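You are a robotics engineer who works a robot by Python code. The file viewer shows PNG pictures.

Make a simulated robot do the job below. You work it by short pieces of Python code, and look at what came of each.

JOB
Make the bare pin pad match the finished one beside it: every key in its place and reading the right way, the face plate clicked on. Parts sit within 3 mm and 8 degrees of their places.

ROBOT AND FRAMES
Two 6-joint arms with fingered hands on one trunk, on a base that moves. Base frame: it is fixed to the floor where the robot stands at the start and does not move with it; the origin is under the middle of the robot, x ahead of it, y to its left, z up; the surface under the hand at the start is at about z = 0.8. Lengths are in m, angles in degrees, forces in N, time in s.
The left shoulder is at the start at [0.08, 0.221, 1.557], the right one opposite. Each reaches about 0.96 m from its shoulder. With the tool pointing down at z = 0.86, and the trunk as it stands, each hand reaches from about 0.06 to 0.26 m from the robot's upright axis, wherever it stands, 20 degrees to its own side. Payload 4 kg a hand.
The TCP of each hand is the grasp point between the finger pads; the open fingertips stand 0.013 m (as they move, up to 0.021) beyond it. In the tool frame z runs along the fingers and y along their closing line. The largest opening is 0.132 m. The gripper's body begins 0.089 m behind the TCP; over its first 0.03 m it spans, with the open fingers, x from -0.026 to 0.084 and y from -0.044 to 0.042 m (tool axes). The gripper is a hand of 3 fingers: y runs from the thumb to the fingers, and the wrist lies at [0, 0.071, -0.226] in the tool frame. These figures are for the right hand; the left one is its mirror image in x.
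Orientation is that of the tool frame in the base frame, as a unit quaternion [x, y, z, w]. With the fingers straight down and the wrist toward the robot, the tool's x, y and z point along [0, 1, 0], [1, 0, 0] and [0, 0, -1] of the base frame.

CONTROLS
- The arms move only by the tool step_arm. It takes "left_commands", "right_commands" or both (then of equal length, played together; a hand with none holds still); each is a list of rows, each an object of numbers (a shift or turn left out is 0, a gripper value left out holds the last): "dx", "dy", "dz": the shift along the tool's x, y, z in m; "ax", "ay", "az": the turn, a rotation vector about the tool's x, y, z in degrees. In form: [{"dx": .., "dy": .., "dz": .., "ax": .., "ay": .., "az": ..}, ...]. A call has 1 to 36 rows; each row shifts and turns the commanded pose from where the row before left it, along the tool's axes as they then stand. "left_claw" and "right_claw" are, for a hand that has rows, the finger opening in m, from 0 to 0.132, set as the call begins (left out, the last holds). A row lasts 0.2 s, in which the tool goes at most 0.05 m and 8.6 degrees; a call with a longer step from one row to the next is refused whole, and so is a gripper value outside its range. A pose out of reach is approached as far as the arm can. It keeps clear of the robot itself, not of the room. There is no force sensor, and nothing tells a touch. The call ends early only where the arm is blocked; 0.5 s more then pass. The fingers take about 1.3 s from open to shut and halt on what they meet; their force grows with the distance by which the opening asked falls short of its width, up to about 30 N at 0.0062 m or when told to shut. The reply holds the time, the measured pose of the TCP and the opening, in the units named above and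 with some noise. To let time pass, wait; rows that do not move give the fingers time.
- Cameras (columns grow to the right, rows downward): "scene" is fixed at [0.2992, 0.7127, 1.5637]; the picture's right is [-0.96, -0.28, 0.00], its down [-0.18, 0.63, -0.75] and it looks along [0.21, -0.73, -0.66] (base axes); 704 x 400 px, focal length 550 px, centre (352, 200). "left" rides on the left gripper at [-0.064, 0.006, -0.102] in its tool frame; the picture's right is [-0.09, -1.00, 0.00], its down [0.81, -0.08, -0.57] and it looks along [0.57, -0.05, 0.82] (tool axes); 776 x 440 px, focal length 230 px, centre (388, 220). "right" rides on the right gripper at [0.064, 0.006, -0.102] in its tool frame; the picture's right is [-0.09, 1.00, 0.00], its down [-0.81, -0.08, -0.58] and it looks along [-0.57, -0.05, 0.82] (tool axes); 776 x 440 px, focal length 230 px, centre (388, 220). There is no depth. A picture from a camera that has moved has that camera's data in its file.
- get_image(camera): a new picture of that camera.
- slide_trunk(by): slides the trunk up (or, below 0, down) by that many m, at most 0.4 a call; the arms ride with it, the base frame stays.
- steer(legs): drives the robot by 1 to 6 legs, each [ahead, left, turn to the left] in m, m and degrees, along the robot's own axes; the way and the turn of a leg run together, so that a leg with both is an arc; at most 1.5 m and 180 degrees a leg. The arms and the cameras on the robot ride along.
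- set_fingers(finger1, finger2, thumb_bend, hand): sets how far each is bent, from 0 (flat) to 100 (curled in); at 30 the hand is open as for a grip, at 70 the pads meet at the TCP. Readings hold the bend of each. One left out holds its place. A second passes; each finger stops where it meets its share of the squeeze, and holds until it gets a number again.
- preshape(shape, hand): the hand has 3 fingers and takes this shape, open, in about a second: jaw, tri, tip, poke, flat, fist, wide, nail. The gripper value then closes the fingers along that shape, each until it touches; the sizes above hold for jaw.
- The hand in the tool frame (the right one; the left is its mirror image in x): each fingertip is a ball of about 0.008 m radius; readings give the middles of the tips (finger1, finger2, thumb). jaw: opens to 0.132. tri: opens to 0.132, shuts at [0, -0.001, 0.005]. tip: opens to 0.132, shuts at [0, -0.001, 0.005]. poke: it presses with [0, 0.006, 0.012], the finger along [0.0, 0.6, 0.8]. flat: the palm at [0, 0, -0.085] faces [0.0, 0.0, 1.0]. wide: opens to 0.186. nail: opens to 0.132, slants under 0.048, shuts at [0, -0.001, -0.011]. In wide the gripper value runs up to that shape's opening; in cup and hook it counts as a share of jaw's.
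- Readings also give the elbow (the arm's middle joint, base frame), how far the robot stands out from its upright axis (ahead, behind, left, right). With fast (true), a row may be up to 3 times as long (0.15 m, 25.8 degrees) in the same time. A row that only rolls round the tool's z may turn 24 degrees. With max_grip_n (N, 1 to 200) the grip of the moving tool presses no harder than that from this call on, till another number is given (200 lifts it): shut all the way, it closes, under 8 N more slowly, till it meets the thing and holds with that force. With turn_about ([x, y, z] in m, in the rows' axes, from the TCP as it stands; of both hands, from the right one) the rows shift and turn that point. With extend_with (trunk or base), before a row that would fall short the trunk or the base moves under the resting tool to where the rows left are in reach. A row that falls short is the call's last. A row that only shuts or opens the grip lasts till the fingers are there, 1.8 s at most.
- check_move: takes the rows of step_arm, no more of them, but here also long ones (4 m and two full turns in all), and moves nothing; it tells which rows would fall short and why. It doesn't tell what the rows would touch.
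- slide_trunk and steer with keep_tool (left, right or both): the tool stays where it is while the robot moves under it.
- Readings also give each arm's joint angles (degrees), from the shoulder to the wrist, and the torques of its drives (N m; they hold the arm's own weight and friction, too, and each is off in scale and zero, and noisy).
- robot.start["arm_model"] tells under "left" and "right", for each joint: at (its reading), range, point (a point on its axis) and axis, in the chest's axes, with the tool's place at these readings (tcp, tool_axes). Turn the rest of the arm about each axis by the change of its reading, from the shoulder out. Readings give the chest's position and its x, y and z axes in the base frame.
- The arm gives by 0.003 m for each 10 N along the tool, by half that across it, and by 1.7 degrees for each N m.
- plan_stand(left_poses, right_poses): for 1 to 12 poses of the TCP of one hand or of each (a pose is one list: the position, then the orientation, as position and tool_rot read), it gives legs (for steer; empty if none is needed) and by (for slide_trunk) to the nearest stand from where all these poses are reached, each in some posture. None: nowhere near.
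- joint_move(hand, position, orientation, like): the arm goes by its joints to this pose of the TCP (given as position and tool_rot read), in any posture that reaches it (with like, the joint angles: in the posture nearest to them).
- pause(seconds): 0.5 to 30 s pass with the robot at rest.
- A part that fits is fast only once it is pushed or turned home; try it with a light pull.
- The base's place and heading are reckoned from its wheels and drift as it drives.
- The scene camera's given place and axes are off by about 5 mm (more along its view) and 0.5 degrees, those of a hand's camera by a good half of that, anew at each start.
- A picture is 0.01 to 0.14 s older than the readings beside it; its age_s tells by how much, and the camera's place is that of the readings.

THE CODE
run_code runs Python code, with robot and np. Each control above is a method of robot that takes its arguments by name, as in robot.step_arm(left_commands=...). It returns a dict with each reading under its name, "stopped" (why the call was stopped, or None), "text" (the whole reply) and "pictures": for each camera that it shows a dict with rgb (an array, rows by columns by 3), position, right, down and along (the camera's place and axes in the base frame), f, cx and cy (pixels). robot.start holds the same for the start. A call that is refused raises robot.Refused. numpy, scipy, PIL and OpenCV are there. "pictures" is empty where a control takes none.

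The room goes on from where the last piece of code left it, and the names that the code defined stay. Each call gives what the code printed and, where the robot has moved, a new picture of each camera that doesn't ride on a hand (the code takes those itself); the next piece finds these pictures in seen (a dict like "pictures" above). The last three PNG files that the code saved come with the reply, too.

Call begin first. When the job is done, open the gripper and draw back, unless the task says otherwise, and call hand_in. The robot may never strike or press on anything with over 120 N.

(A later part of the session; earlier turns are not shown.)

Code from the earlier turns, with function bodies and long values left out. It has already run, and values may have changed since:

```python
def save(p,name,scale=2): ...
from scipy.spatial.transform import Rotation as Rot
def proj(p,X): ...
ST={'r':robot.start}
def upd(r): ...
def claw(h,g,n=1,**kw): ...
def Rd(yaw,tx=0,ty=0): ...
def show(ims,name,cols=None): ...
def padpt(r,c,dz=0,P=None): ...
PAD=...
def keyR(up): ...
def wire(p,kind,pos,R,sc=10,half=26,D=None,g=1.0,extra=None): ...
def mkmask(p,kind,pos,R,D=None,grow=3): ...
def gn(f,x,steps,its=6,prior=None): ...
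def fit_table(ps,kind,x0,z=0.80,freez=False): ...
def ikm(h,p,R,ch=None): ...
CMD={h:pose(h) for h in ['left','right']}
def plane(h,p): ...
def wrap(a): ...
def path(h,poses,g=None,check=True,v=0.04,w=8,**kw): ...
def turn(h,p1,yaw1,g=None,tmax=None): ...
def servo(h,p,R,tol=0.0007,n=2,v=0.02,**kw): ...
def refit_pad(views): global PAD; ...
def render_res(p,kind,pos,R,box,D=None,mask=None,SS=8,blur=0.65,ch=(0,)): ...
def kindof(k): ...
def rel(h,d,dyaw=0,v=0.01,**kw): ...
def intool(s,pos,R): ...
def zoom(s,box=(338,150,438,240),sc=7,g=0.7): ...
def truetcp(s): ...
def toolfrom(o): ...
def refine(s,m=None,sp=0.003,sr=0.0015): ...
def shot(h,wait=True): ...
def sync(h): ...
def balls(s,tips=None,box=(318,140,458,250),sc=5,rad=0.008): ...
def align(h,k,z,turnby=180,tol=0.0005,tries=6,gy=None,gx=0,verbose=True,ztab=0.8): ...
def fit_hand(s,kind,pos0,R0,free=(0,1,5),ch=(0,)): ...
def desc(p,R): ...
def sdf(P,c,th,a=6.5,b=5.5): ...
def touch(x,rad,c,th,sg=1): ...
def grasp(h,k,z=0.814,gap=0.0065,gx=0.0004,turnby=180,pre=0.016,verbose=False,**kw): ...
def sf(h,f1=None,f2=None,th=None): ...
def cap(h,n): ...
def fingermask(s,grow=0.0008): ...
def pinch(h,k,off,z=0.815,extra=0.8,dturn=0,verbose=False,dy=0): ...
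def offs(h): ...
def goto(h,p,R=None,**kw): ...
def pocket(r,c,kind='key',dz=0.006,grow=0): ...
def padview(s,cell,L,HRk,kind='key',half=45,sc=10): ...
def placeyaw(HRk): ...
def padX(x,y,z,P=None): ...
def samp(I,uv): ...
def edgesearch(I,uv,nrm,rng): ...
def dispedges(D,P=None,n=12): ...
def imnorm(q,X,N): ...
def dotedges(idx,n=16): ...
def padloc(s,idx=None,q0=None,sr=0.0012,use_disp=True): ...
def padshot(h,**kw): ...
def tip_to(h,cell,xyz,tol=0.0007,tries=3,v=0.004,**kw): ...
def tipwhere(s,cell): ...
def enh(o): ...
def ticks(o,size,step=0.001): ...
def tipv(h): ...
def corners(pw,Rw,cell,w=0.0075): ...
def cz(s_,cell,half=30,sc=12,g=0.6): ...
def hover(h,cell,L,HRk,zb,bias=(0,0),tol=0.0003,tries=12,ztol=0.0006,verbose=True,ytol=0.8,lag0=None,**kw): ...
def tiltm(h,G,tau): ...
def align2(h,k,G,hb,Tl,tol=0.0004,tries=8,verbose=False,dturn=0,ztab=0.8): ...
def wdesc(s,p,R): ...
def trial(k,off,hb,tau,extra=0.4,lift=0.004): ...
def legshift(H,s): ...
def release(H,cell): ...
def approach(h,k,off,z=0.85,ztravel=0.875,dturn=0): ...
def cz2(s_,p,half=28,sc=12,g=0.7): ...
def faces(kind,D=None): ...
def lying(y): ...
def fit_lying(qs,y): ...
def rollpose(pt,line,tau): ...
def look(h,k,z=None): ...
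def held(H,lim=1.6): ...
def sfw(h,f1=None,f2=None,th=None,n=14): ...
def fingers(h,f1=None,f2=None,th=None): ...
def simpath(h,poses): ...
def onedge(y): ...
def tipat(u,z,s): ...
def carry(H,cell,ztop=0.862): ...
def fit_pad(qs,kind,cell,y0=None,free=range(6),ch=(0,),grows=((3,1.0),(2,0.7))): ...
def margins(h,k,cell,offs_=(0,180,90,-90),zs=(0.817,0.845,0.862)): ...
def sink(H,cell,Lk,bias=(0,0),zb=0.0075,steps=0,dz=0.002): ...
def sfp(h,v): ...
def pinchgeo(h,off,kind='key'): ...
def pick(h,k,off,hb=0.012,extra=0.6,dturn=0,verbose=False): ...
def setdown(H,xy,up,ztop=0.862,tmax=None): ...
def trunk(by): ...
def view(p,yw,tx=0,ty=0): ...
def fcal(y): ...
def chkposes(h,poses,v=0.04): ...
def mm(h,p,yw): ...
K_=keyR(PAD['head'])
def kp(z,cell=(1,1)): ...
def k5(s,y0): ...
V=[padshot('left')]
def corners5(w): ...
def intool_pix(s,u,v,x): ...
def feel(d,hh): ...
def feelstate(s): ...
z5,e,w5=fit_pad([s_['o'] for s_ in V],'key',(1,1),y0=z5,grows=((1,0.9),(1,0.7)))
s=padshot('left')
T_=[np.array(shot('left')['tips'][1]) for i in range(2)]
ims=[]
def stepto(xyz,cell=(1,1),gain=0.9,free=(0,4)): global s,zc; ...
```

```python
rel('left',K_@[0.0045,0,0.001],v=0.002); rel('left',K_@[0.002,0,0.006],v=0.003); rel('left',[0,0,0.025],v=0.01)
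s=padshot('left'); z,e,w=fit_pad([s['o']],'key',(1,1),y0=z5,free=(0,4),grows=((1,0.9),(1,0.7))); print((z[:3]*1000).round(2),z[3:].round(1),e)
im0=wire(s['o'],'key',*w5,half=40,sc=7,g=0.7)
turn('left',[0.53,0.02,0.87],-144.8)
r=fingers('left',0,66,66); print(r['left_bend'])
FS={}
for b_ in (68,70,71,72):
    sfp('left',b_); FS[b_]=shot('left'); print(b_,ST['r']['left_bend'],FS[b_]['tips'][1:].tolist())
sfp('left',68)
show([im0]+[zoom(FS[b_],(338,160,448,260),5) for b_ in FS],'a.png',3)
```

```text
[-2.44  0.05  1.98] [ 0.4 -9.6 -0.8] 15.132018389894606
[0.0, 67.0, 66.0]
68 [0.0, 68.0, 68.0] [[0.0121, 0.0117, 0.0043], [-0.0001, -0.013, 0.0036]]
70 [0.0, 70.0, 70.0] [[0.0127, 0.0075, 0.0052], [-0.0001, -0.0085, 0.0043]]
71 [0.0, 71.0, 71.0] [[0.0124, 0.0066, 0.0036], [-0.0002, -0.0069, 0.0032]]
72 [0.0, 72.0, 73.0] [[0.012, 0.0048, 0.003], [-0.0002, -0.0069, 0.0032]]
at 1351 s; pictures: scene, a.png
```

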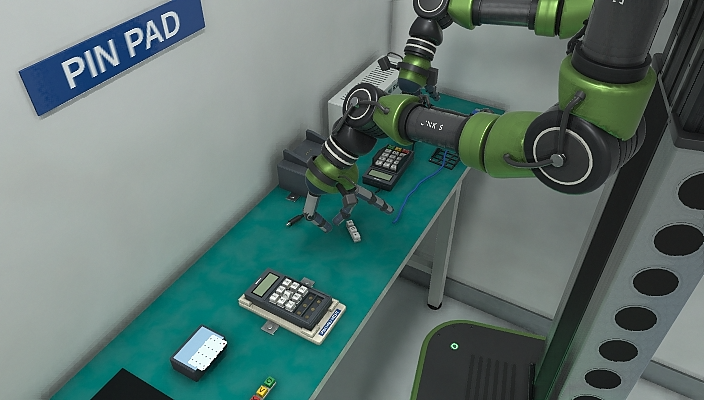

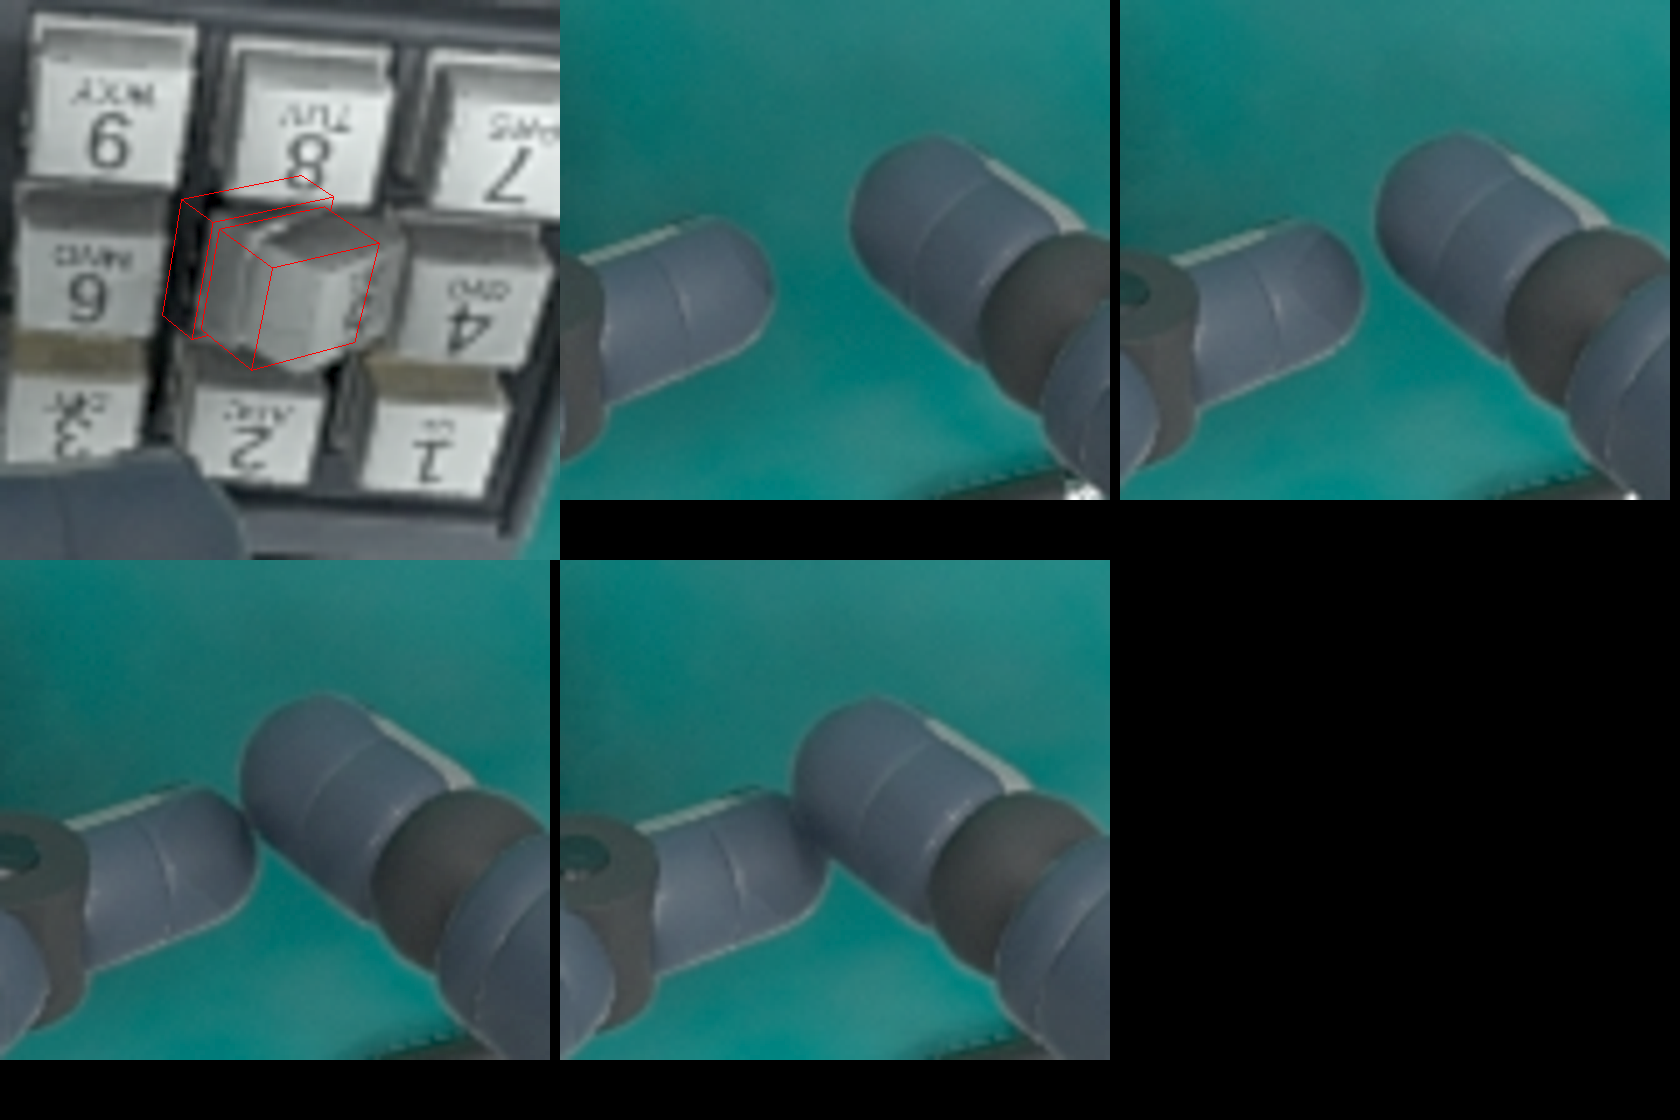

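```python
def survey(cell=(1,1),yaws=(-165,-128,-90,-45),z=0.868):
    pc=padpt(*cell); V=[]
    for yw in yaws:
        xh=Rd(yw)[:,0]; turn('left',[pc[0]+xh[0]*0.028,pc[1]+xh[1]*0.028,z],yw); V.append(padshot('left'))
    return V
sfp('left',66); V=survey()
res=[]
for y0 in ([-0.003,0,0.002,0,-50,0],[-0.004,0,0.001,0,-45,0],[-0.003,0,0.003,0,-60,0],[-0.002,0,0.002,0,-40,0]):
    z,e,w=fit_pad([s_['o'] for s_ in V],'key',(1,1),y0=y0,grows=((1,0.9),(1,0.7))); print((z[:3]*1000).round(2),z[3:].round(1),e); res.append((e,z,w))
e,z5,w5=min(res,key=lambda a:a[0]); corners5(w5)
ims=[wire(s_['o'],'key',*w5,half=30,sc=8) for s_ in V]
for s in V:
    c_=proj(s['o'],w5[0]+w5[1]@[0,0,0.008]).astype(int); ims.append(zoom(s,(c_[0]-30,c_[1]-30,c_[0]+30,c_[1]+30),8,g=0.8))
show(ims,'a.png',4)
```

```text
[-4.9  -0.47  3.35] [ -0.5 -47.4  -1.5] 8.118454626102851
[-5.1  -0.28  2.1 ] [ -0.5 -45.4  -0.7] 9.467794823549639
[-4.94 -0.43  3.17] [ -0.8 -47.7  -1.6] 8.258738453494443
[-1.01 -0.65  4.61] [ -2.7 -36.3  -3.9] 13.055033633392974
topE [-2.7 -0.5 20.2]; topW [-11.5  -0.3  10.6]; botE [ 7.5 -0.8 12.1]; botW [-2.6 -0.5  1.1]; flW [-6.3 -0.4  4.5]; botN [2.6 5.7 6.6]; botS [ 2.3 -7.   6.6];
at 1362 s; pictures: scene, a.png
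```

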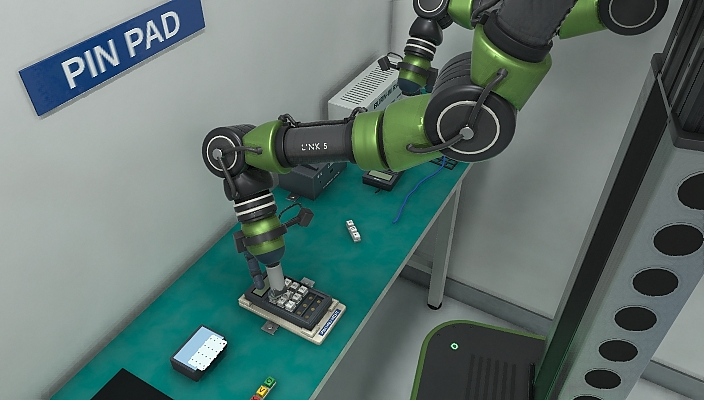

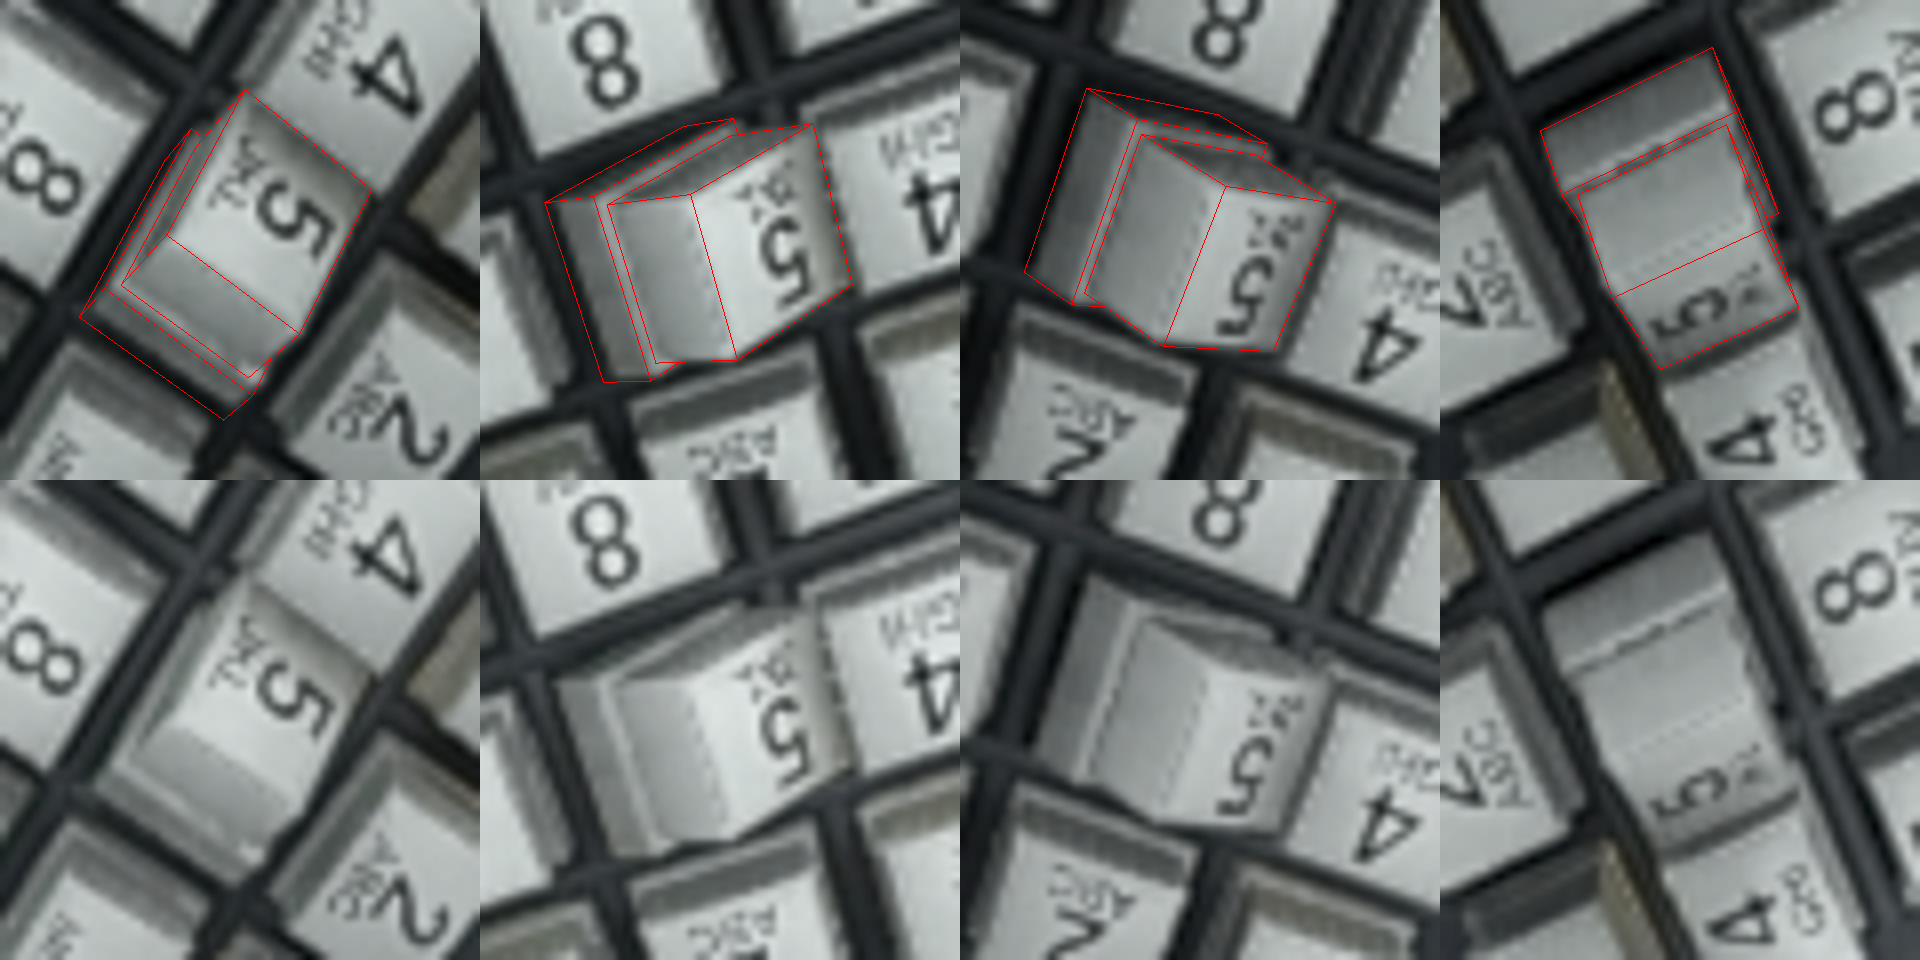

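```python
NP=np.array([0.006,-0.0005,0.0151])   # where the two nails meet, tool frame
def padtool(s,P,cell): return K_.T@(s['t']+s['Rt']@P-padpt(*cell))*1000
def pt_to(h,cell,P,xyz,tol=0.0004,ztol=0.0005,tries=8,verbose=True):
    for i in range(tries):
        s=padshot(h); o=s['o']; assert o['n']>25 and np.abs(o['d'][:3]).max()<0.004,(o['n'],o['d'])
        dk=(np.array(xyz)-padtool(s,P,cell))/1000; d=K_@dk
        if verbose: print('  at',padtool(s,P,cell).round(2),o['n'],'lag %.1f'%((s['t']-CMD[h][0])[2]*1000))
        s['ok']=np.abs(dk[:2]).max()<tol and abs(dk[2])<ztol
        if s['ok'] or i==tries-1: break
        if d[2]<-0.003 and np.linalg.norm(d[:2])>0.0015: rel(h,[d[0],d[1],0],v=0.015); rel(h,[0,0,d[2]],v=0.005)
        else: rel(h,d*(1 if np.abs(d).max()>0.0012 else 0.7),v=0.004)
    return s
yw=PAD['head']+180
for ro in (0,15,30,35):
    R_=Rot.from_rotvec(K_@[0,np.radians(ro),0]).as_matrix()@Rd(yw)
    print(ro,[ (lambda r:(r[0].round().tolist(),round(r[2])) if r[1]<1e-3 else -99)(ikm('left',p,R_)) for p in (padpt(1,1,0.045),[0.58,0.26,0.83],[0.56,0.08,0.83])])
turn('left',padpt(1,1,0.05),-95); turn('left',padpt(1,1,0.05),yw)
s=pt_to('left',(1,1),NP,[-3,-0.4,24],tol=0.001,ztol=0.001); save(s,'a.png'); show([wire(s['o'],'key',*w5,half=45,sc=8)],'b.png')
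```

```text
0 [([8.0, -9.0, 0.0, 86.0, 22.0, -42.0, 146.0], 26), ([23.0, -1.0, 0.0, 71.0, 35.0, -43.0, 122.0], 50), ([-8.0, -8.0, 0.0, 78.0, 8.0, -31.0, 169.0], 3)]
15 [([-3.0, -11.0, 0.0, 87.0, -6.0, -34.0, 167.0], 5), ([15.0, -5.0, 0.0, 74.0, 17.0, -29.0, 133.0], 39), ([-20.0, -7.0, 0.0, 76.0, -28.0, -33.0, 199.0], -27)]
30 [([-13.0, -10.0, 0.0, 82.0, -41.0, -35.0, 195.0], -23), ([5.0, -7.0, 0.0, 72.0, -26.0, -19.0, 170.0], 2), ([-30.0, -4.0, 0.0, 69.0, -54.0, -41.0, 219.0], -47)]
35 [([-17.0, -10.0, 0.0, 79.0, -51.0, -37.0, 202.0], -30), ([2.0, -6.0, 0.0, 69.0, -46.0, -19.0, 189.0], -17), ([-33.0, -2.0, 0.0, 65.0, -61.0, -45.0, 224.0], -52)]
  at [ 5.29  2.82 35.94] 157 lag 1.0
  at [-4.79 -0.72 24.38] 134 lag 1.4
  at [-2.75  0.24 24.77] 139 lag 2.2
at 1377 s; pictures: scene, a.png, b.png
```

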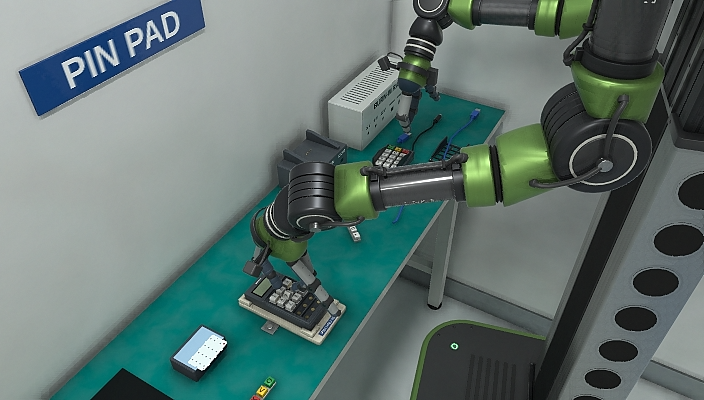

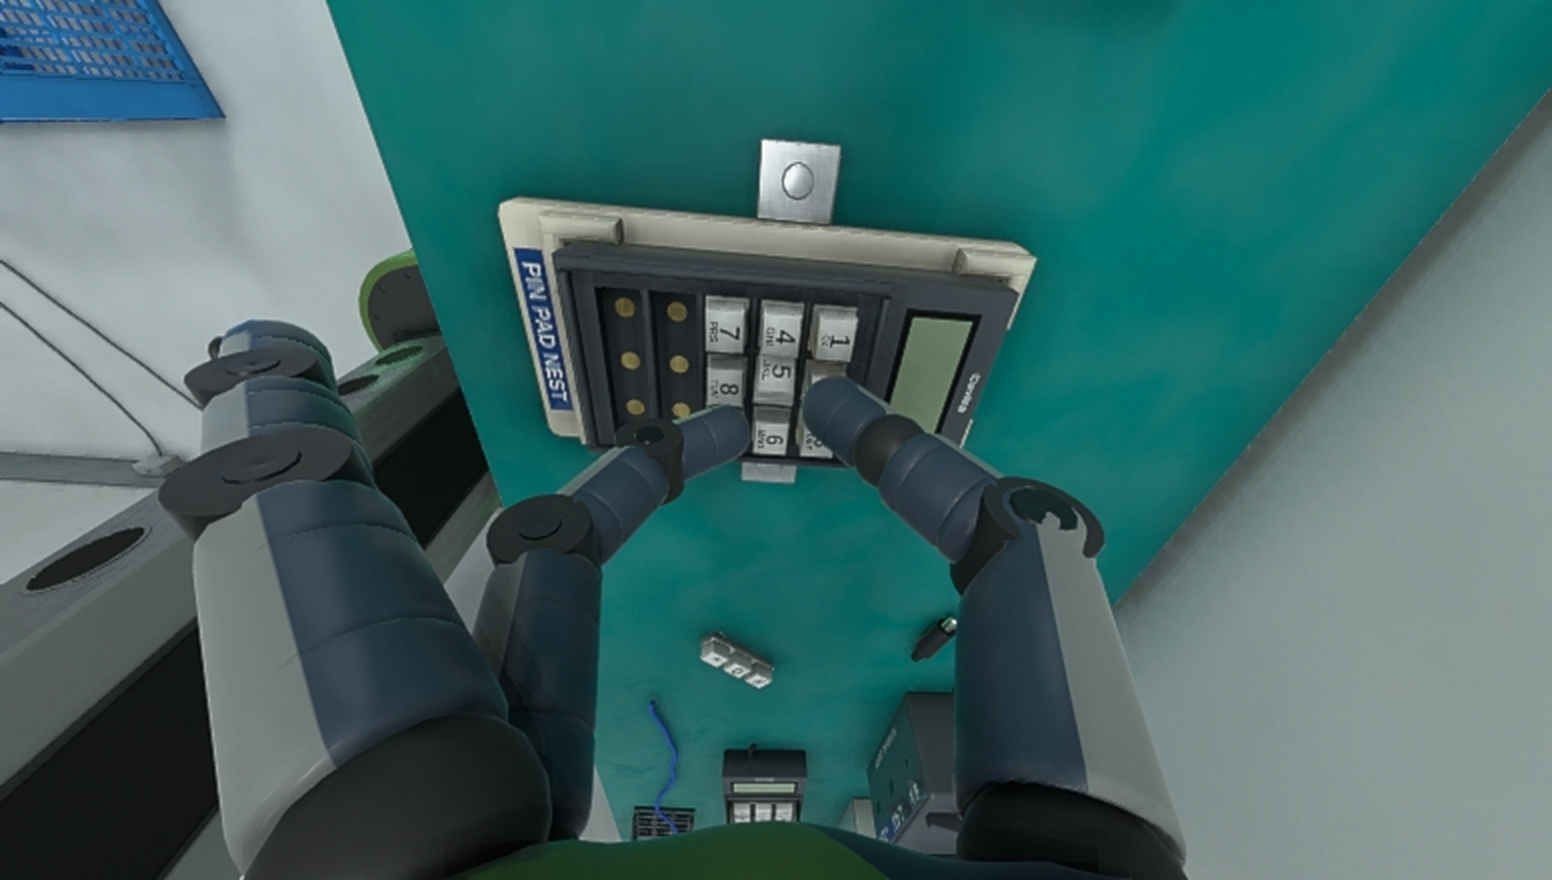

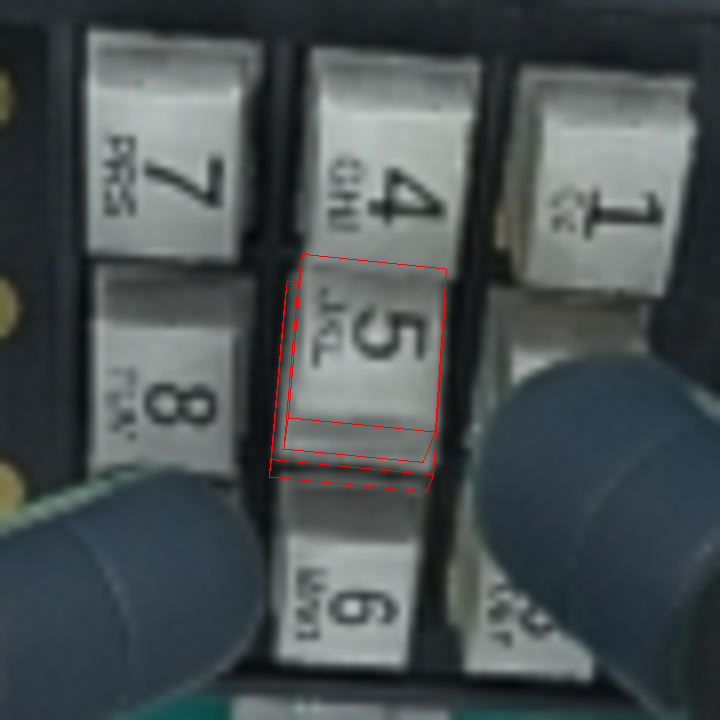

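```python
cap('left',2); sfp('left',67.5)
s=pt_to('left',(1,1),NP,[-3,-0.4,15.7],tol=0.0005,ztol=0.0005)
ims=[]; SS=[]
for b_ in (68.5,69.7,70.5,71.3):
    sfp('left',b_); s=padshot('left'); SS.append(s); print(b_,ST['r']['left_bend'],s['tips'][1:].tolist(),padtool(s,NP,(1,1)).round(1)); ims.append(wire(s['o'],'key',*w5,half=34,sc=8,g=0.8))
show(ims,'a.png',2)
```

```text
at [-2.78  0.23 24.77] 142 lag 2.2
  at [-3.   -0.63 15.55] 121 lag 2.0
68.5 [0.0, 68.0, 67.0] [[0.0125, 0.0112, 0.005], [-0.0006, -0.0124, 0.0028]] [-3.  -0.6 15.6]
69.7 [0.0, 69.0, 68.0] [[0.0118, 0.0109, 0.0051], [0.0003, -0.0116, 0.0044]] [-3.  -0.6 15.6]
70.5 [0.0, 70.0, 69.0] [[0.0119, 0.0081, 0.0051], [0.0009, -0.0094, 0.0037]] [-3.  -0.6 15.6]
71.3 [0.0, 71.0, 70.0] [[0.0119, 0.0059, 0.005], [-0.0003, -0.0072, 0.0038]] [-3.  -0.6 15.6]
at 1386 s; pictures: scene, a.png
```

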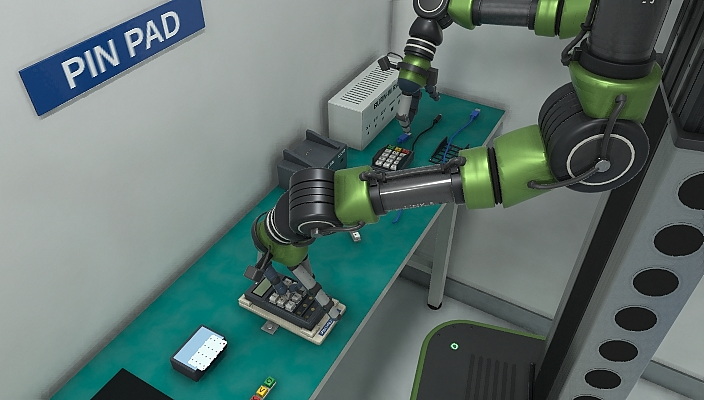

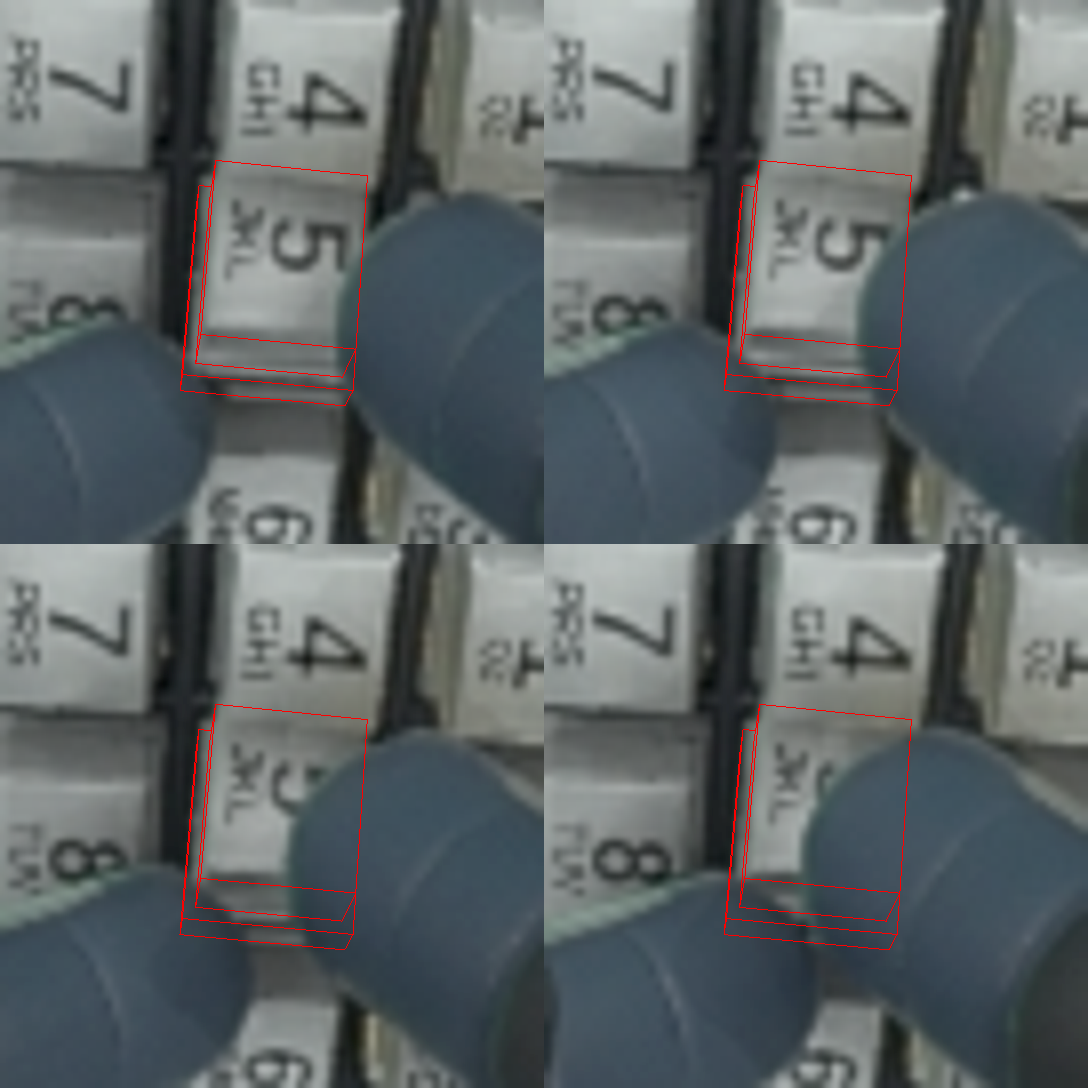

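```python
ims=[zoom(SS[-1],(345,145,425,225),8,g=0.8)]
for i in range(2):
    rel('left',[0,0,0.0015],v=0.002); s=padshot('left'); print(padtool(s,NP,(1,1)).round(1),s['tips'][1:].tolist()); ims.append(zoom(s,(345,145,425,225),8,g=0.8))
show(ims,'a.png',3)
```

```text
left at [0.5657 0.1755 0.855 ] err mm [0.6 1.3 3.6] deg [-0.24 -0.62 -0.24] q [10.6, -8.7, 0.0, 83.7, 25.7, -40.1, 140.1] gap 0.0986
[-3.2 -1.  17.7] [[0.0119, 0.0059, 0.005], [-0.0003, -0.0072, 0.0038]]
[-3.8 -0.7 18.4] [[0.0119, 0.0059, 0.005], [-0.0003, -0.0072, 0.0038]]
at 1388 s; pictures: scene, a.png
```

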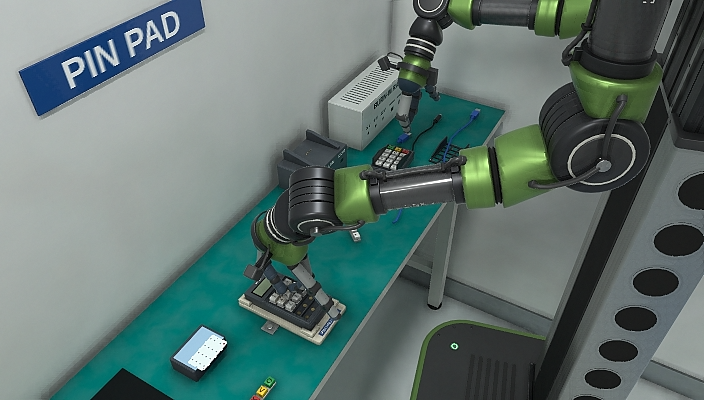

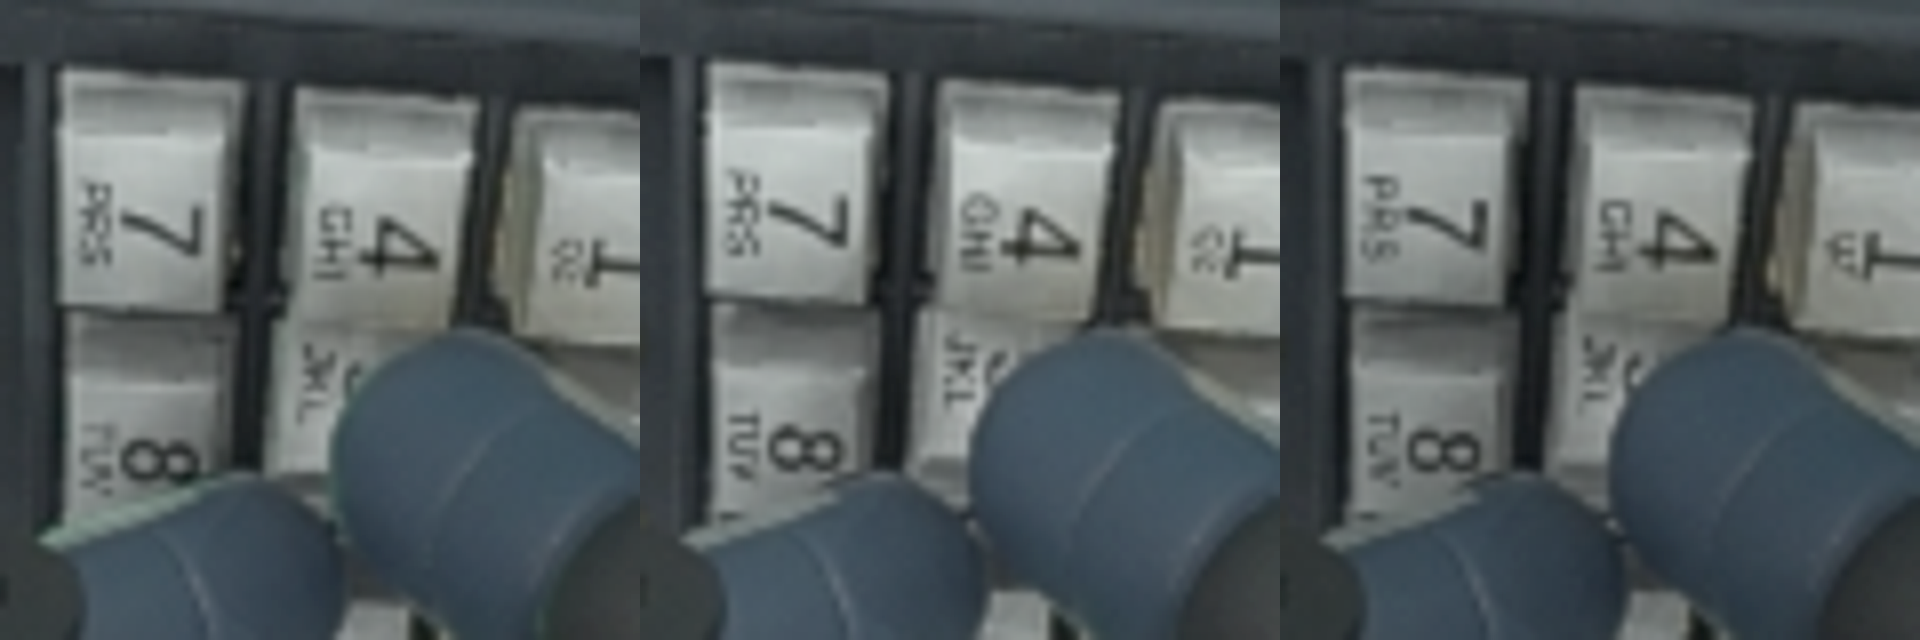

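```python
sfp('left',67); rel('left',[0,0,0.02],v=0.008); s=padshot('left'); im0=wire(s['o'],'key',*w5,half=40,sc=7,g=0.8)
turn('left',[0.56,0.08,0.89],120)
cap('left',200); r=upd(robot.preshape(shape='nail',hand='left')); print(r['left_fingertips'],r['left_bend'],r['left_finger_gap'])
FS={}
for g_ in (0.048,0.03,0.02,0.011,0.005):
    r=upd(robot.step_arm(left_commands=[{}]*3,left_claw=g_)); FS[g_]=shot('left'); print(g_,ST['r']['left_bend'],FS[g_]['tips'].tolist(),FS[g_]['gap'])
show([im0]+[zoom(FS[b_],(298,130,488,290),3) for b_ in FS],'a.png',3)
```

```text
[[-0.0117, 0.0741, 0.0054], [0.0117, 0.0712, 0.0051], [0.0003, -0.0749, 0.0046]] [29.0, 31.0, 27.0] 0.1313
0.048 [59.0, 59.0, 48.0] [[-0.0118, 0.0317, -0.0112], [0.0122, 0.0315, -0.0107], [0.0006, -0.0334, -0.0116]] 0.0479
0.03 [66.0, 67.0, 48.0] [[-0.0124, 0.0226, -0.0098], [0.0121, 0.0223, -0.0104], [0.0003, -0.0245, -0.0123]] 0.0293
0.02 [70.0, 70.0, 48.0] [[-0.0113, 0.0187, -0.0114], [0.0117, 0.0178, -0.0107], [0.0, -0.0184, -0.0122]] 0.0194
0.011 [72.0, 72.0, 53.0] [[-0.0123, 0.0134, -0.0109], [0.0123, 0.0133, -0.0118], [0.0003, -0.0154, -0.0121]] 0.0119
0.005 [73.0, 73.0, 56.0] [[-0.0115, 0.0097, -0.011], [0.012, 0.0099, -0.0109], [-0.0006, -0.0122, -0.0121]] 0.0055
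at 1405 s; pictures: scene, a.png
```

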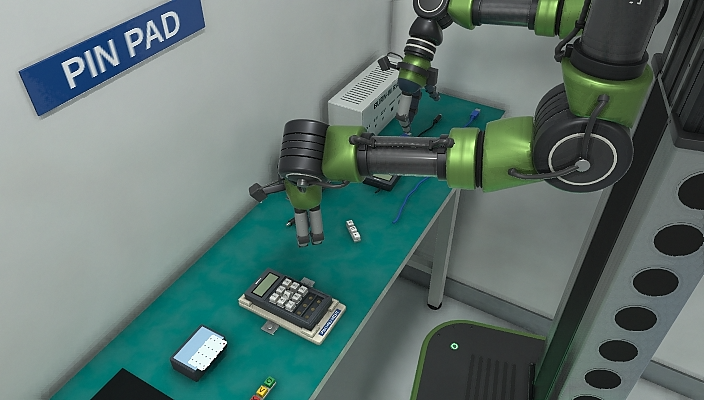

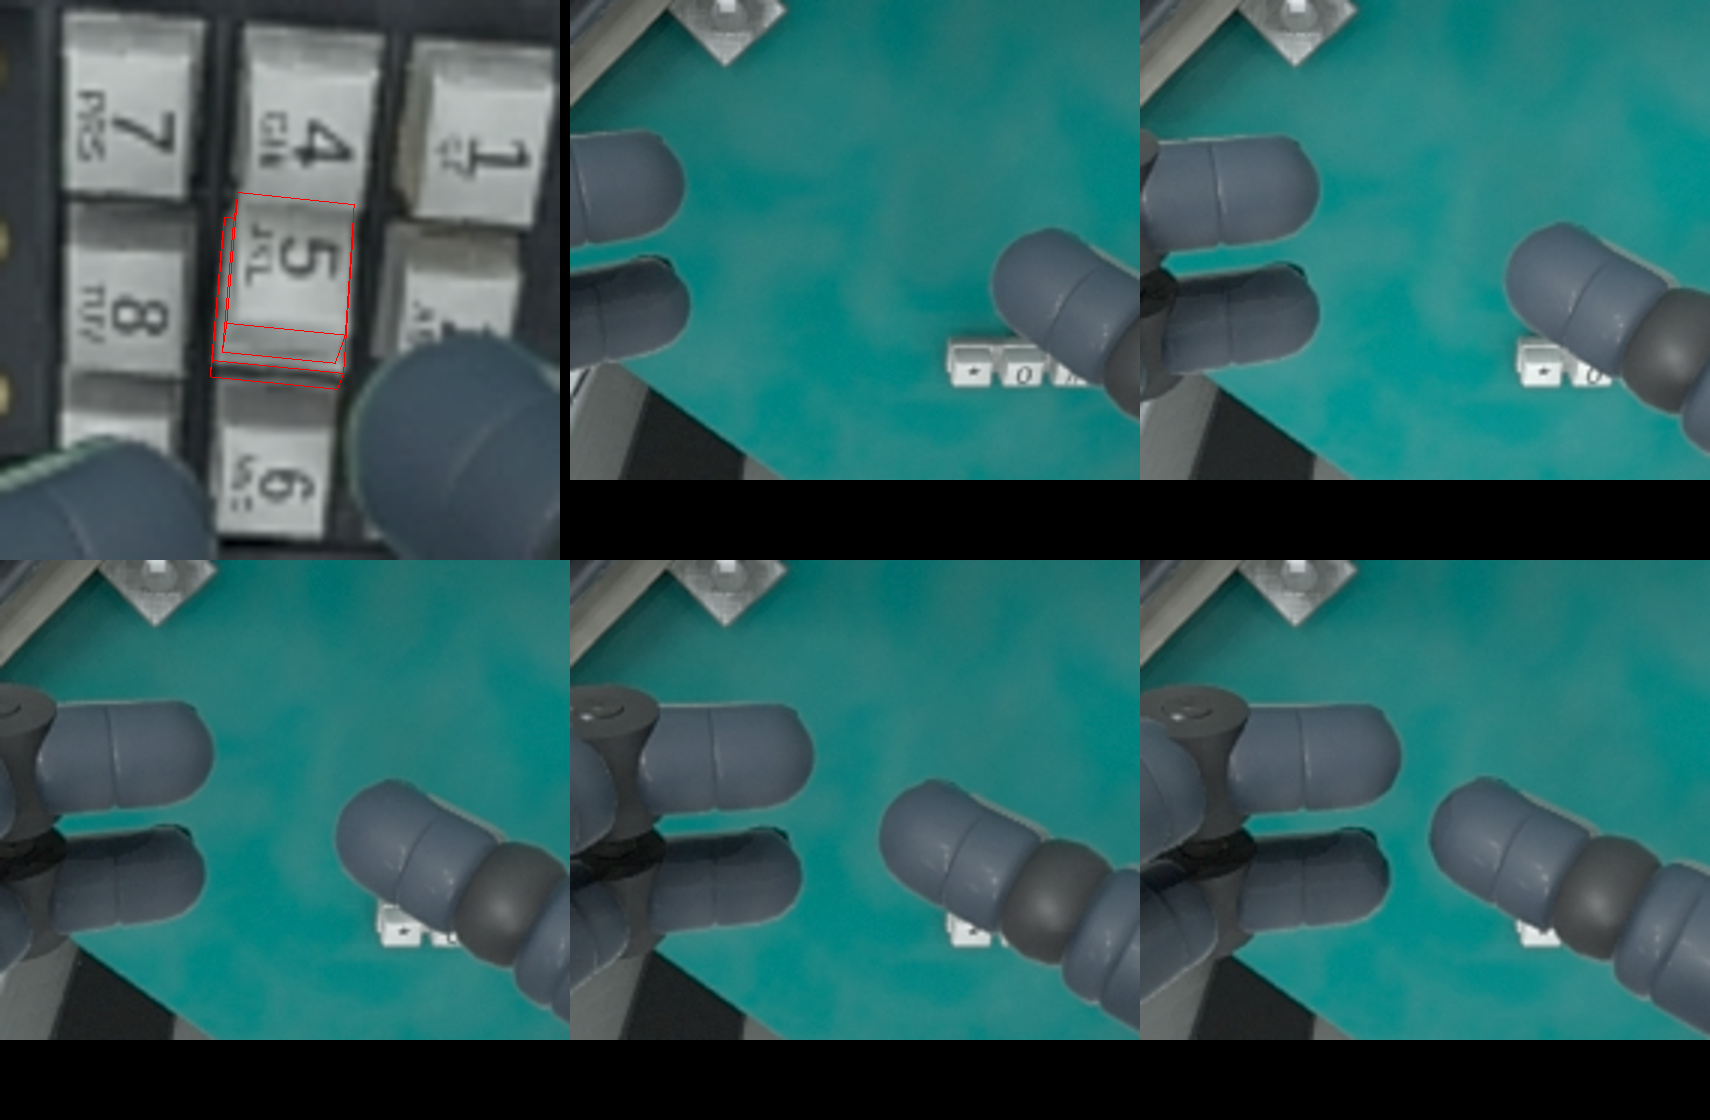

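```python
claw('left',0.014,3); cap('left',2)
NP=np.array([0.006,-0.001,-0.0016]); yw=PAD['head']+180
turn('left',padpt(1,1,0.036)-Rd(yw)@[0.006,0,0],yw)
s=pt_to('left',(1,1),NP,[-3,-0.4,24],tol=0.001,ztol=0.001)
s=pt_to('left',(1,1),NP,[-3,-0.4,15.7],tol=0.0005,ztol=0.0005)
ims=[wire(s['o'],'key',*w5,half=34,sc=8,g=0.8)]; SS=[s]; print(s['tips'].tolist(),s['gap'])
for g_ in (0.008,0.004,0.0):
    claw('left',g_,6,max_grip_n=2); s=padshot('left'); SS.append(s); print(g_,ST['r']['left_bend'],s['tips'].tolist(),s['gap'],padtool(s,NP,(1,1)).round(1)); ims.append(wire(s['o'],'key',*w5,half=34,sc=8,g=0.8))
show(ims,'a.png',2)
```

```text
at [-1.53  3.63 39.57] 87 lag 2.0
  at [-4.17 -1.03 24.05] 81 lag 2.0
  at [-2.83 -0.73 23.86] 87 lag 1.9
  at [-2.87 -0.59 23.8 ] 85 lag 1.8
  at [-3.46 -1.17 15.76] 59 lag 1.9
  at [-2.35 -0.66 15.18] 62 lag 1.3
  at [-3.59 -0.34 15.63] 59 lag 1.4
  at [-1.94 -0.76 15.95] 65 lag 1.7
  at [-2.17  0.11 16.3 ] 67 lag 2.2
left at [0.5679 0.1746 0.8365] err mm [ 1.7 -0.2  3.2] deg [-0.24 -0.62 -0.24] q [10.5, -7.4, 0.0, 79.1, 27.3, -37.1, 138.0] gap 0.0137
  at [-3.87  0.1  15.37] 55 lag 1.7
left at [0.5661 0.1747 0.8368] err mm [0.4 0.5 3.3] deg [-0.15 -0.55 -0.4 ] q [10.5, -7.5, 0.0, 79.3, 27.3, -37.2, 138.1] gap 0.0137
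  at [-3.11 -0.91 15.71] 59 lag 1.8
[[-0.0124, 0.0146, -0.011], [0.0114, 0.0151, -0.0105], [0.0001, -0.0159, -0.012]] 0.0137
0.008 [73.0, 73.0, 55.0] [[-0.0125, 0.0122, -0.0107], [0.0118, 0.0118, -0.0114], [-0.001, -0.0148, -0.0122]] 0.008 [-3.1 -0.8 15.7]
0.004 [74.0, 74.0, 56.0] [[-0.012, 0.0101, -0.0105], [0.0111, 0.0099, -0.0112], [-0.0006, -0.0107, -0.0116]] 0.0055 [-3.1 -0.8 15.7]
0.0 [75.0, 74.0, 57.0] [[-0.0114, 0.0087, -0.0109], [0.0116, 0.0087, -0.0102], [0.0001, -0.0095, -0.0119]] 0.001 [-3.1 -0.8 15.7]
at 1428 s; pictures: scene, a.png
```

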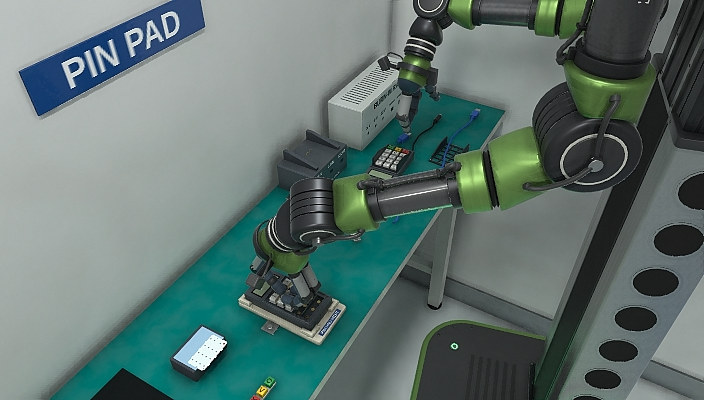

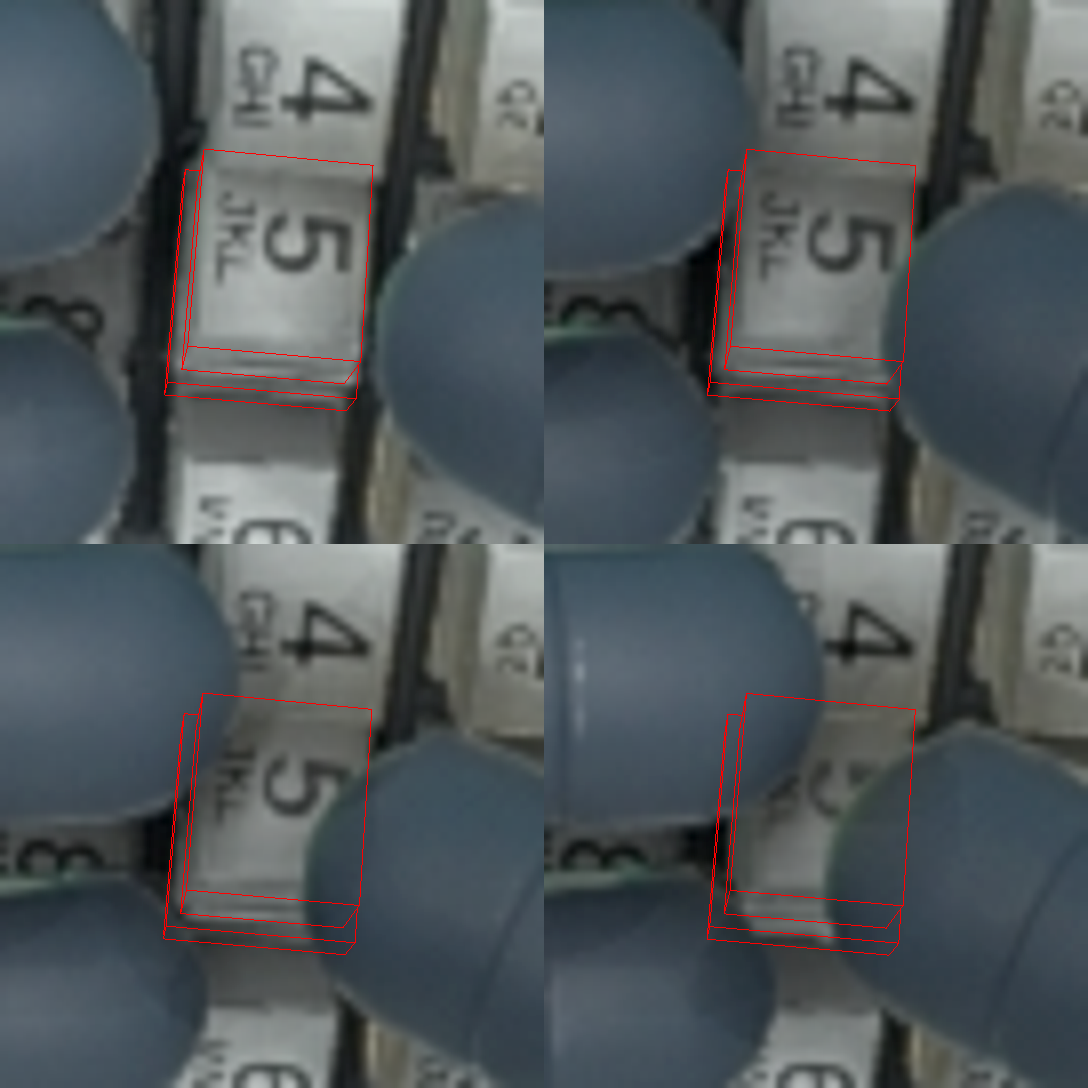

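```python
BX=(345,165,425,245)
ims=[zoom(SS[-2],BX,7,g=0.6),zoom(SS[-1],BX,7,g=0.6)]
for i in range(2):
    rel('left',[0,0,0.002],v=0.002); s=padshot('left'); print(padtool(s,NP,(1,1)).round(1),s['tips'][1:].tolist(),s['gap']); ims.append(zoom(s,BX,7,g=0.6))
show(ims,'a.png',2)
```

```text
[-2.9 -0.8 17.1] [[0.0116, 0.0087, -0.0102], [0.0001, -0.0095, -0.0119]] 0.001
[-2.6 -0.8 19.7] [[0.0116, 0.0087, -0.0102], [0.0001, -0.0095, -0.0119]] 0.001
at 1430 s; pictures: scene, a.png
```

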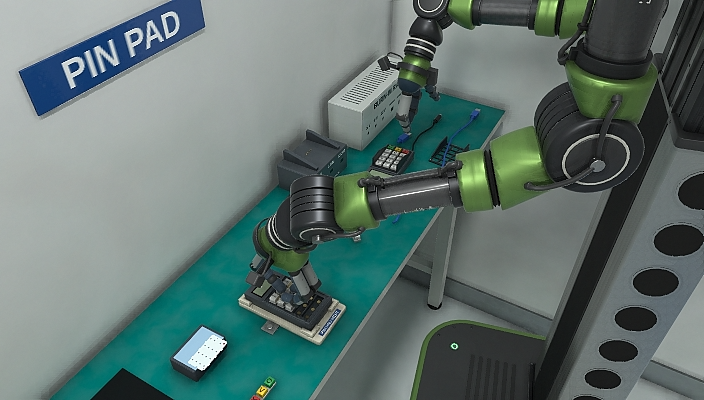

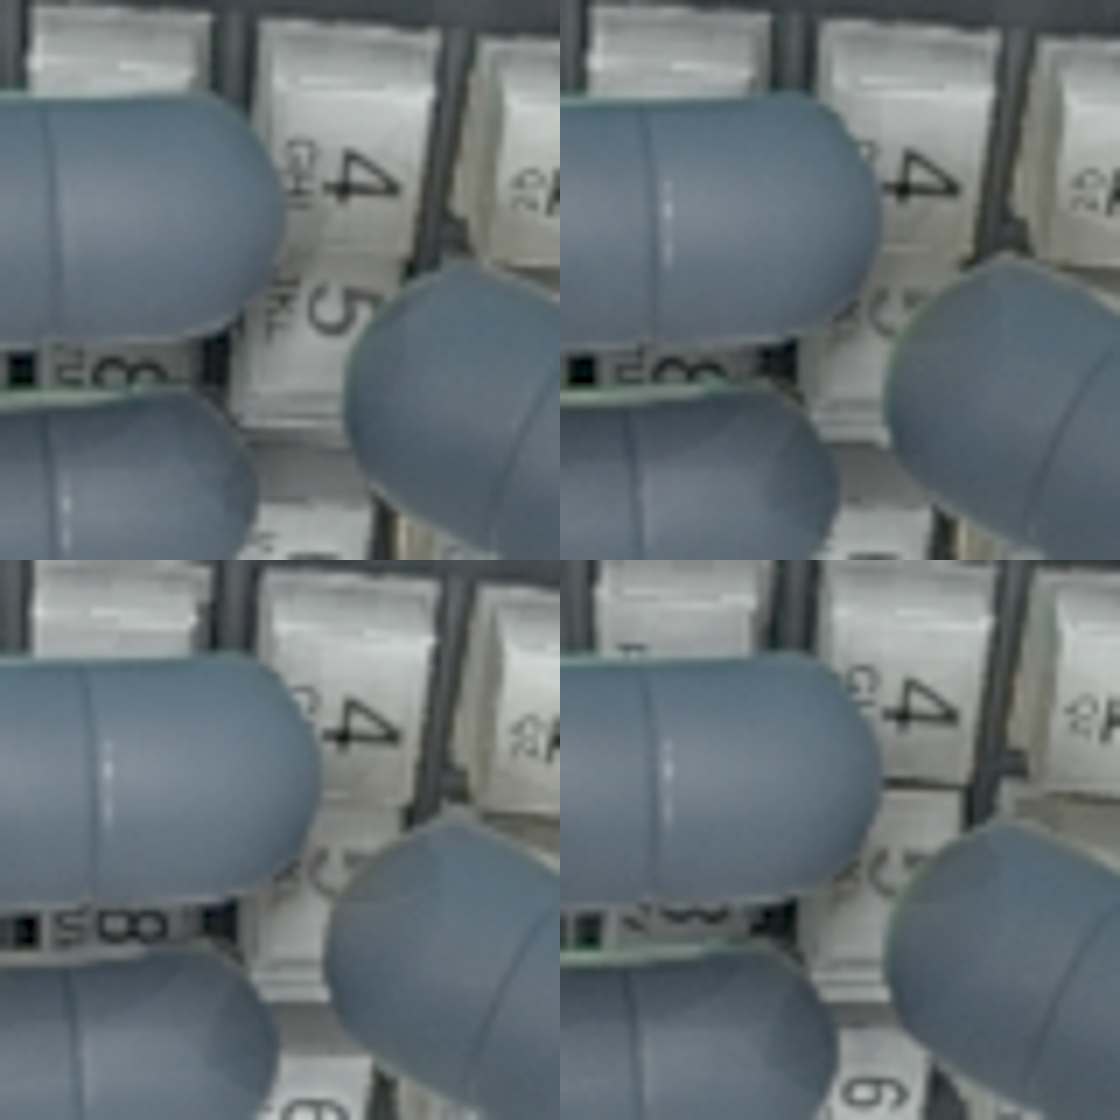

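```python
s5=SS[-1]; p5,R5=s5['Rt'].T@(w5[0]-s5['t']),s5['Rt'].T@w5[1]
rel('left',[0,0,0.006],v=0.002); s=shot('left'); ims=[zoom(s,BX,7,g=0.6)]
rel('left',[0,0,0.016],v=0.004); s=shot('left'); ims.append(zoom(s,BX,7,g=0.6)); show(ims,'a.png')
print(desc(p5,R5))
for yw in (76,100,120,140):
    print(yw,[[ (lambda r:round(r[2]) if r[1]<1e-3 else -99)(ikm('left',p,Rd(yw,0,ro))) for ro in (0,20,40)] for p in ([0.56,0.05,0.82],[0.56,0.05,0.86])], (Rd(yw,0,40)@R5)[:,2].round(2),(Rd(yw,0,-40)@R5)[:,2].round(2))
```

```text
pos [11.58 -1.09  7.54] up 178.8 lean x -42.1 y -1.2
76 [[35, 25, -99], [29, 22, -99]] [ 0.96 -0.26  0.05] [ 0.12 -0.05  0.99]
100 [[50, 39, -99], [44, 31, -99]] [0.99 0.15 0.05] [0.13 0.   0.99]
120 [[63, 48, -99], [57, 42, 27]] [0.88 0.48 0.05] [0.12 0.05 0.99]
140 [[45, 53, 23], [39, 46, 43]] [0.66 0.75 0.05] [0.1  0.08 0.99]
at 1434 s; pictures: scene, a.png
```

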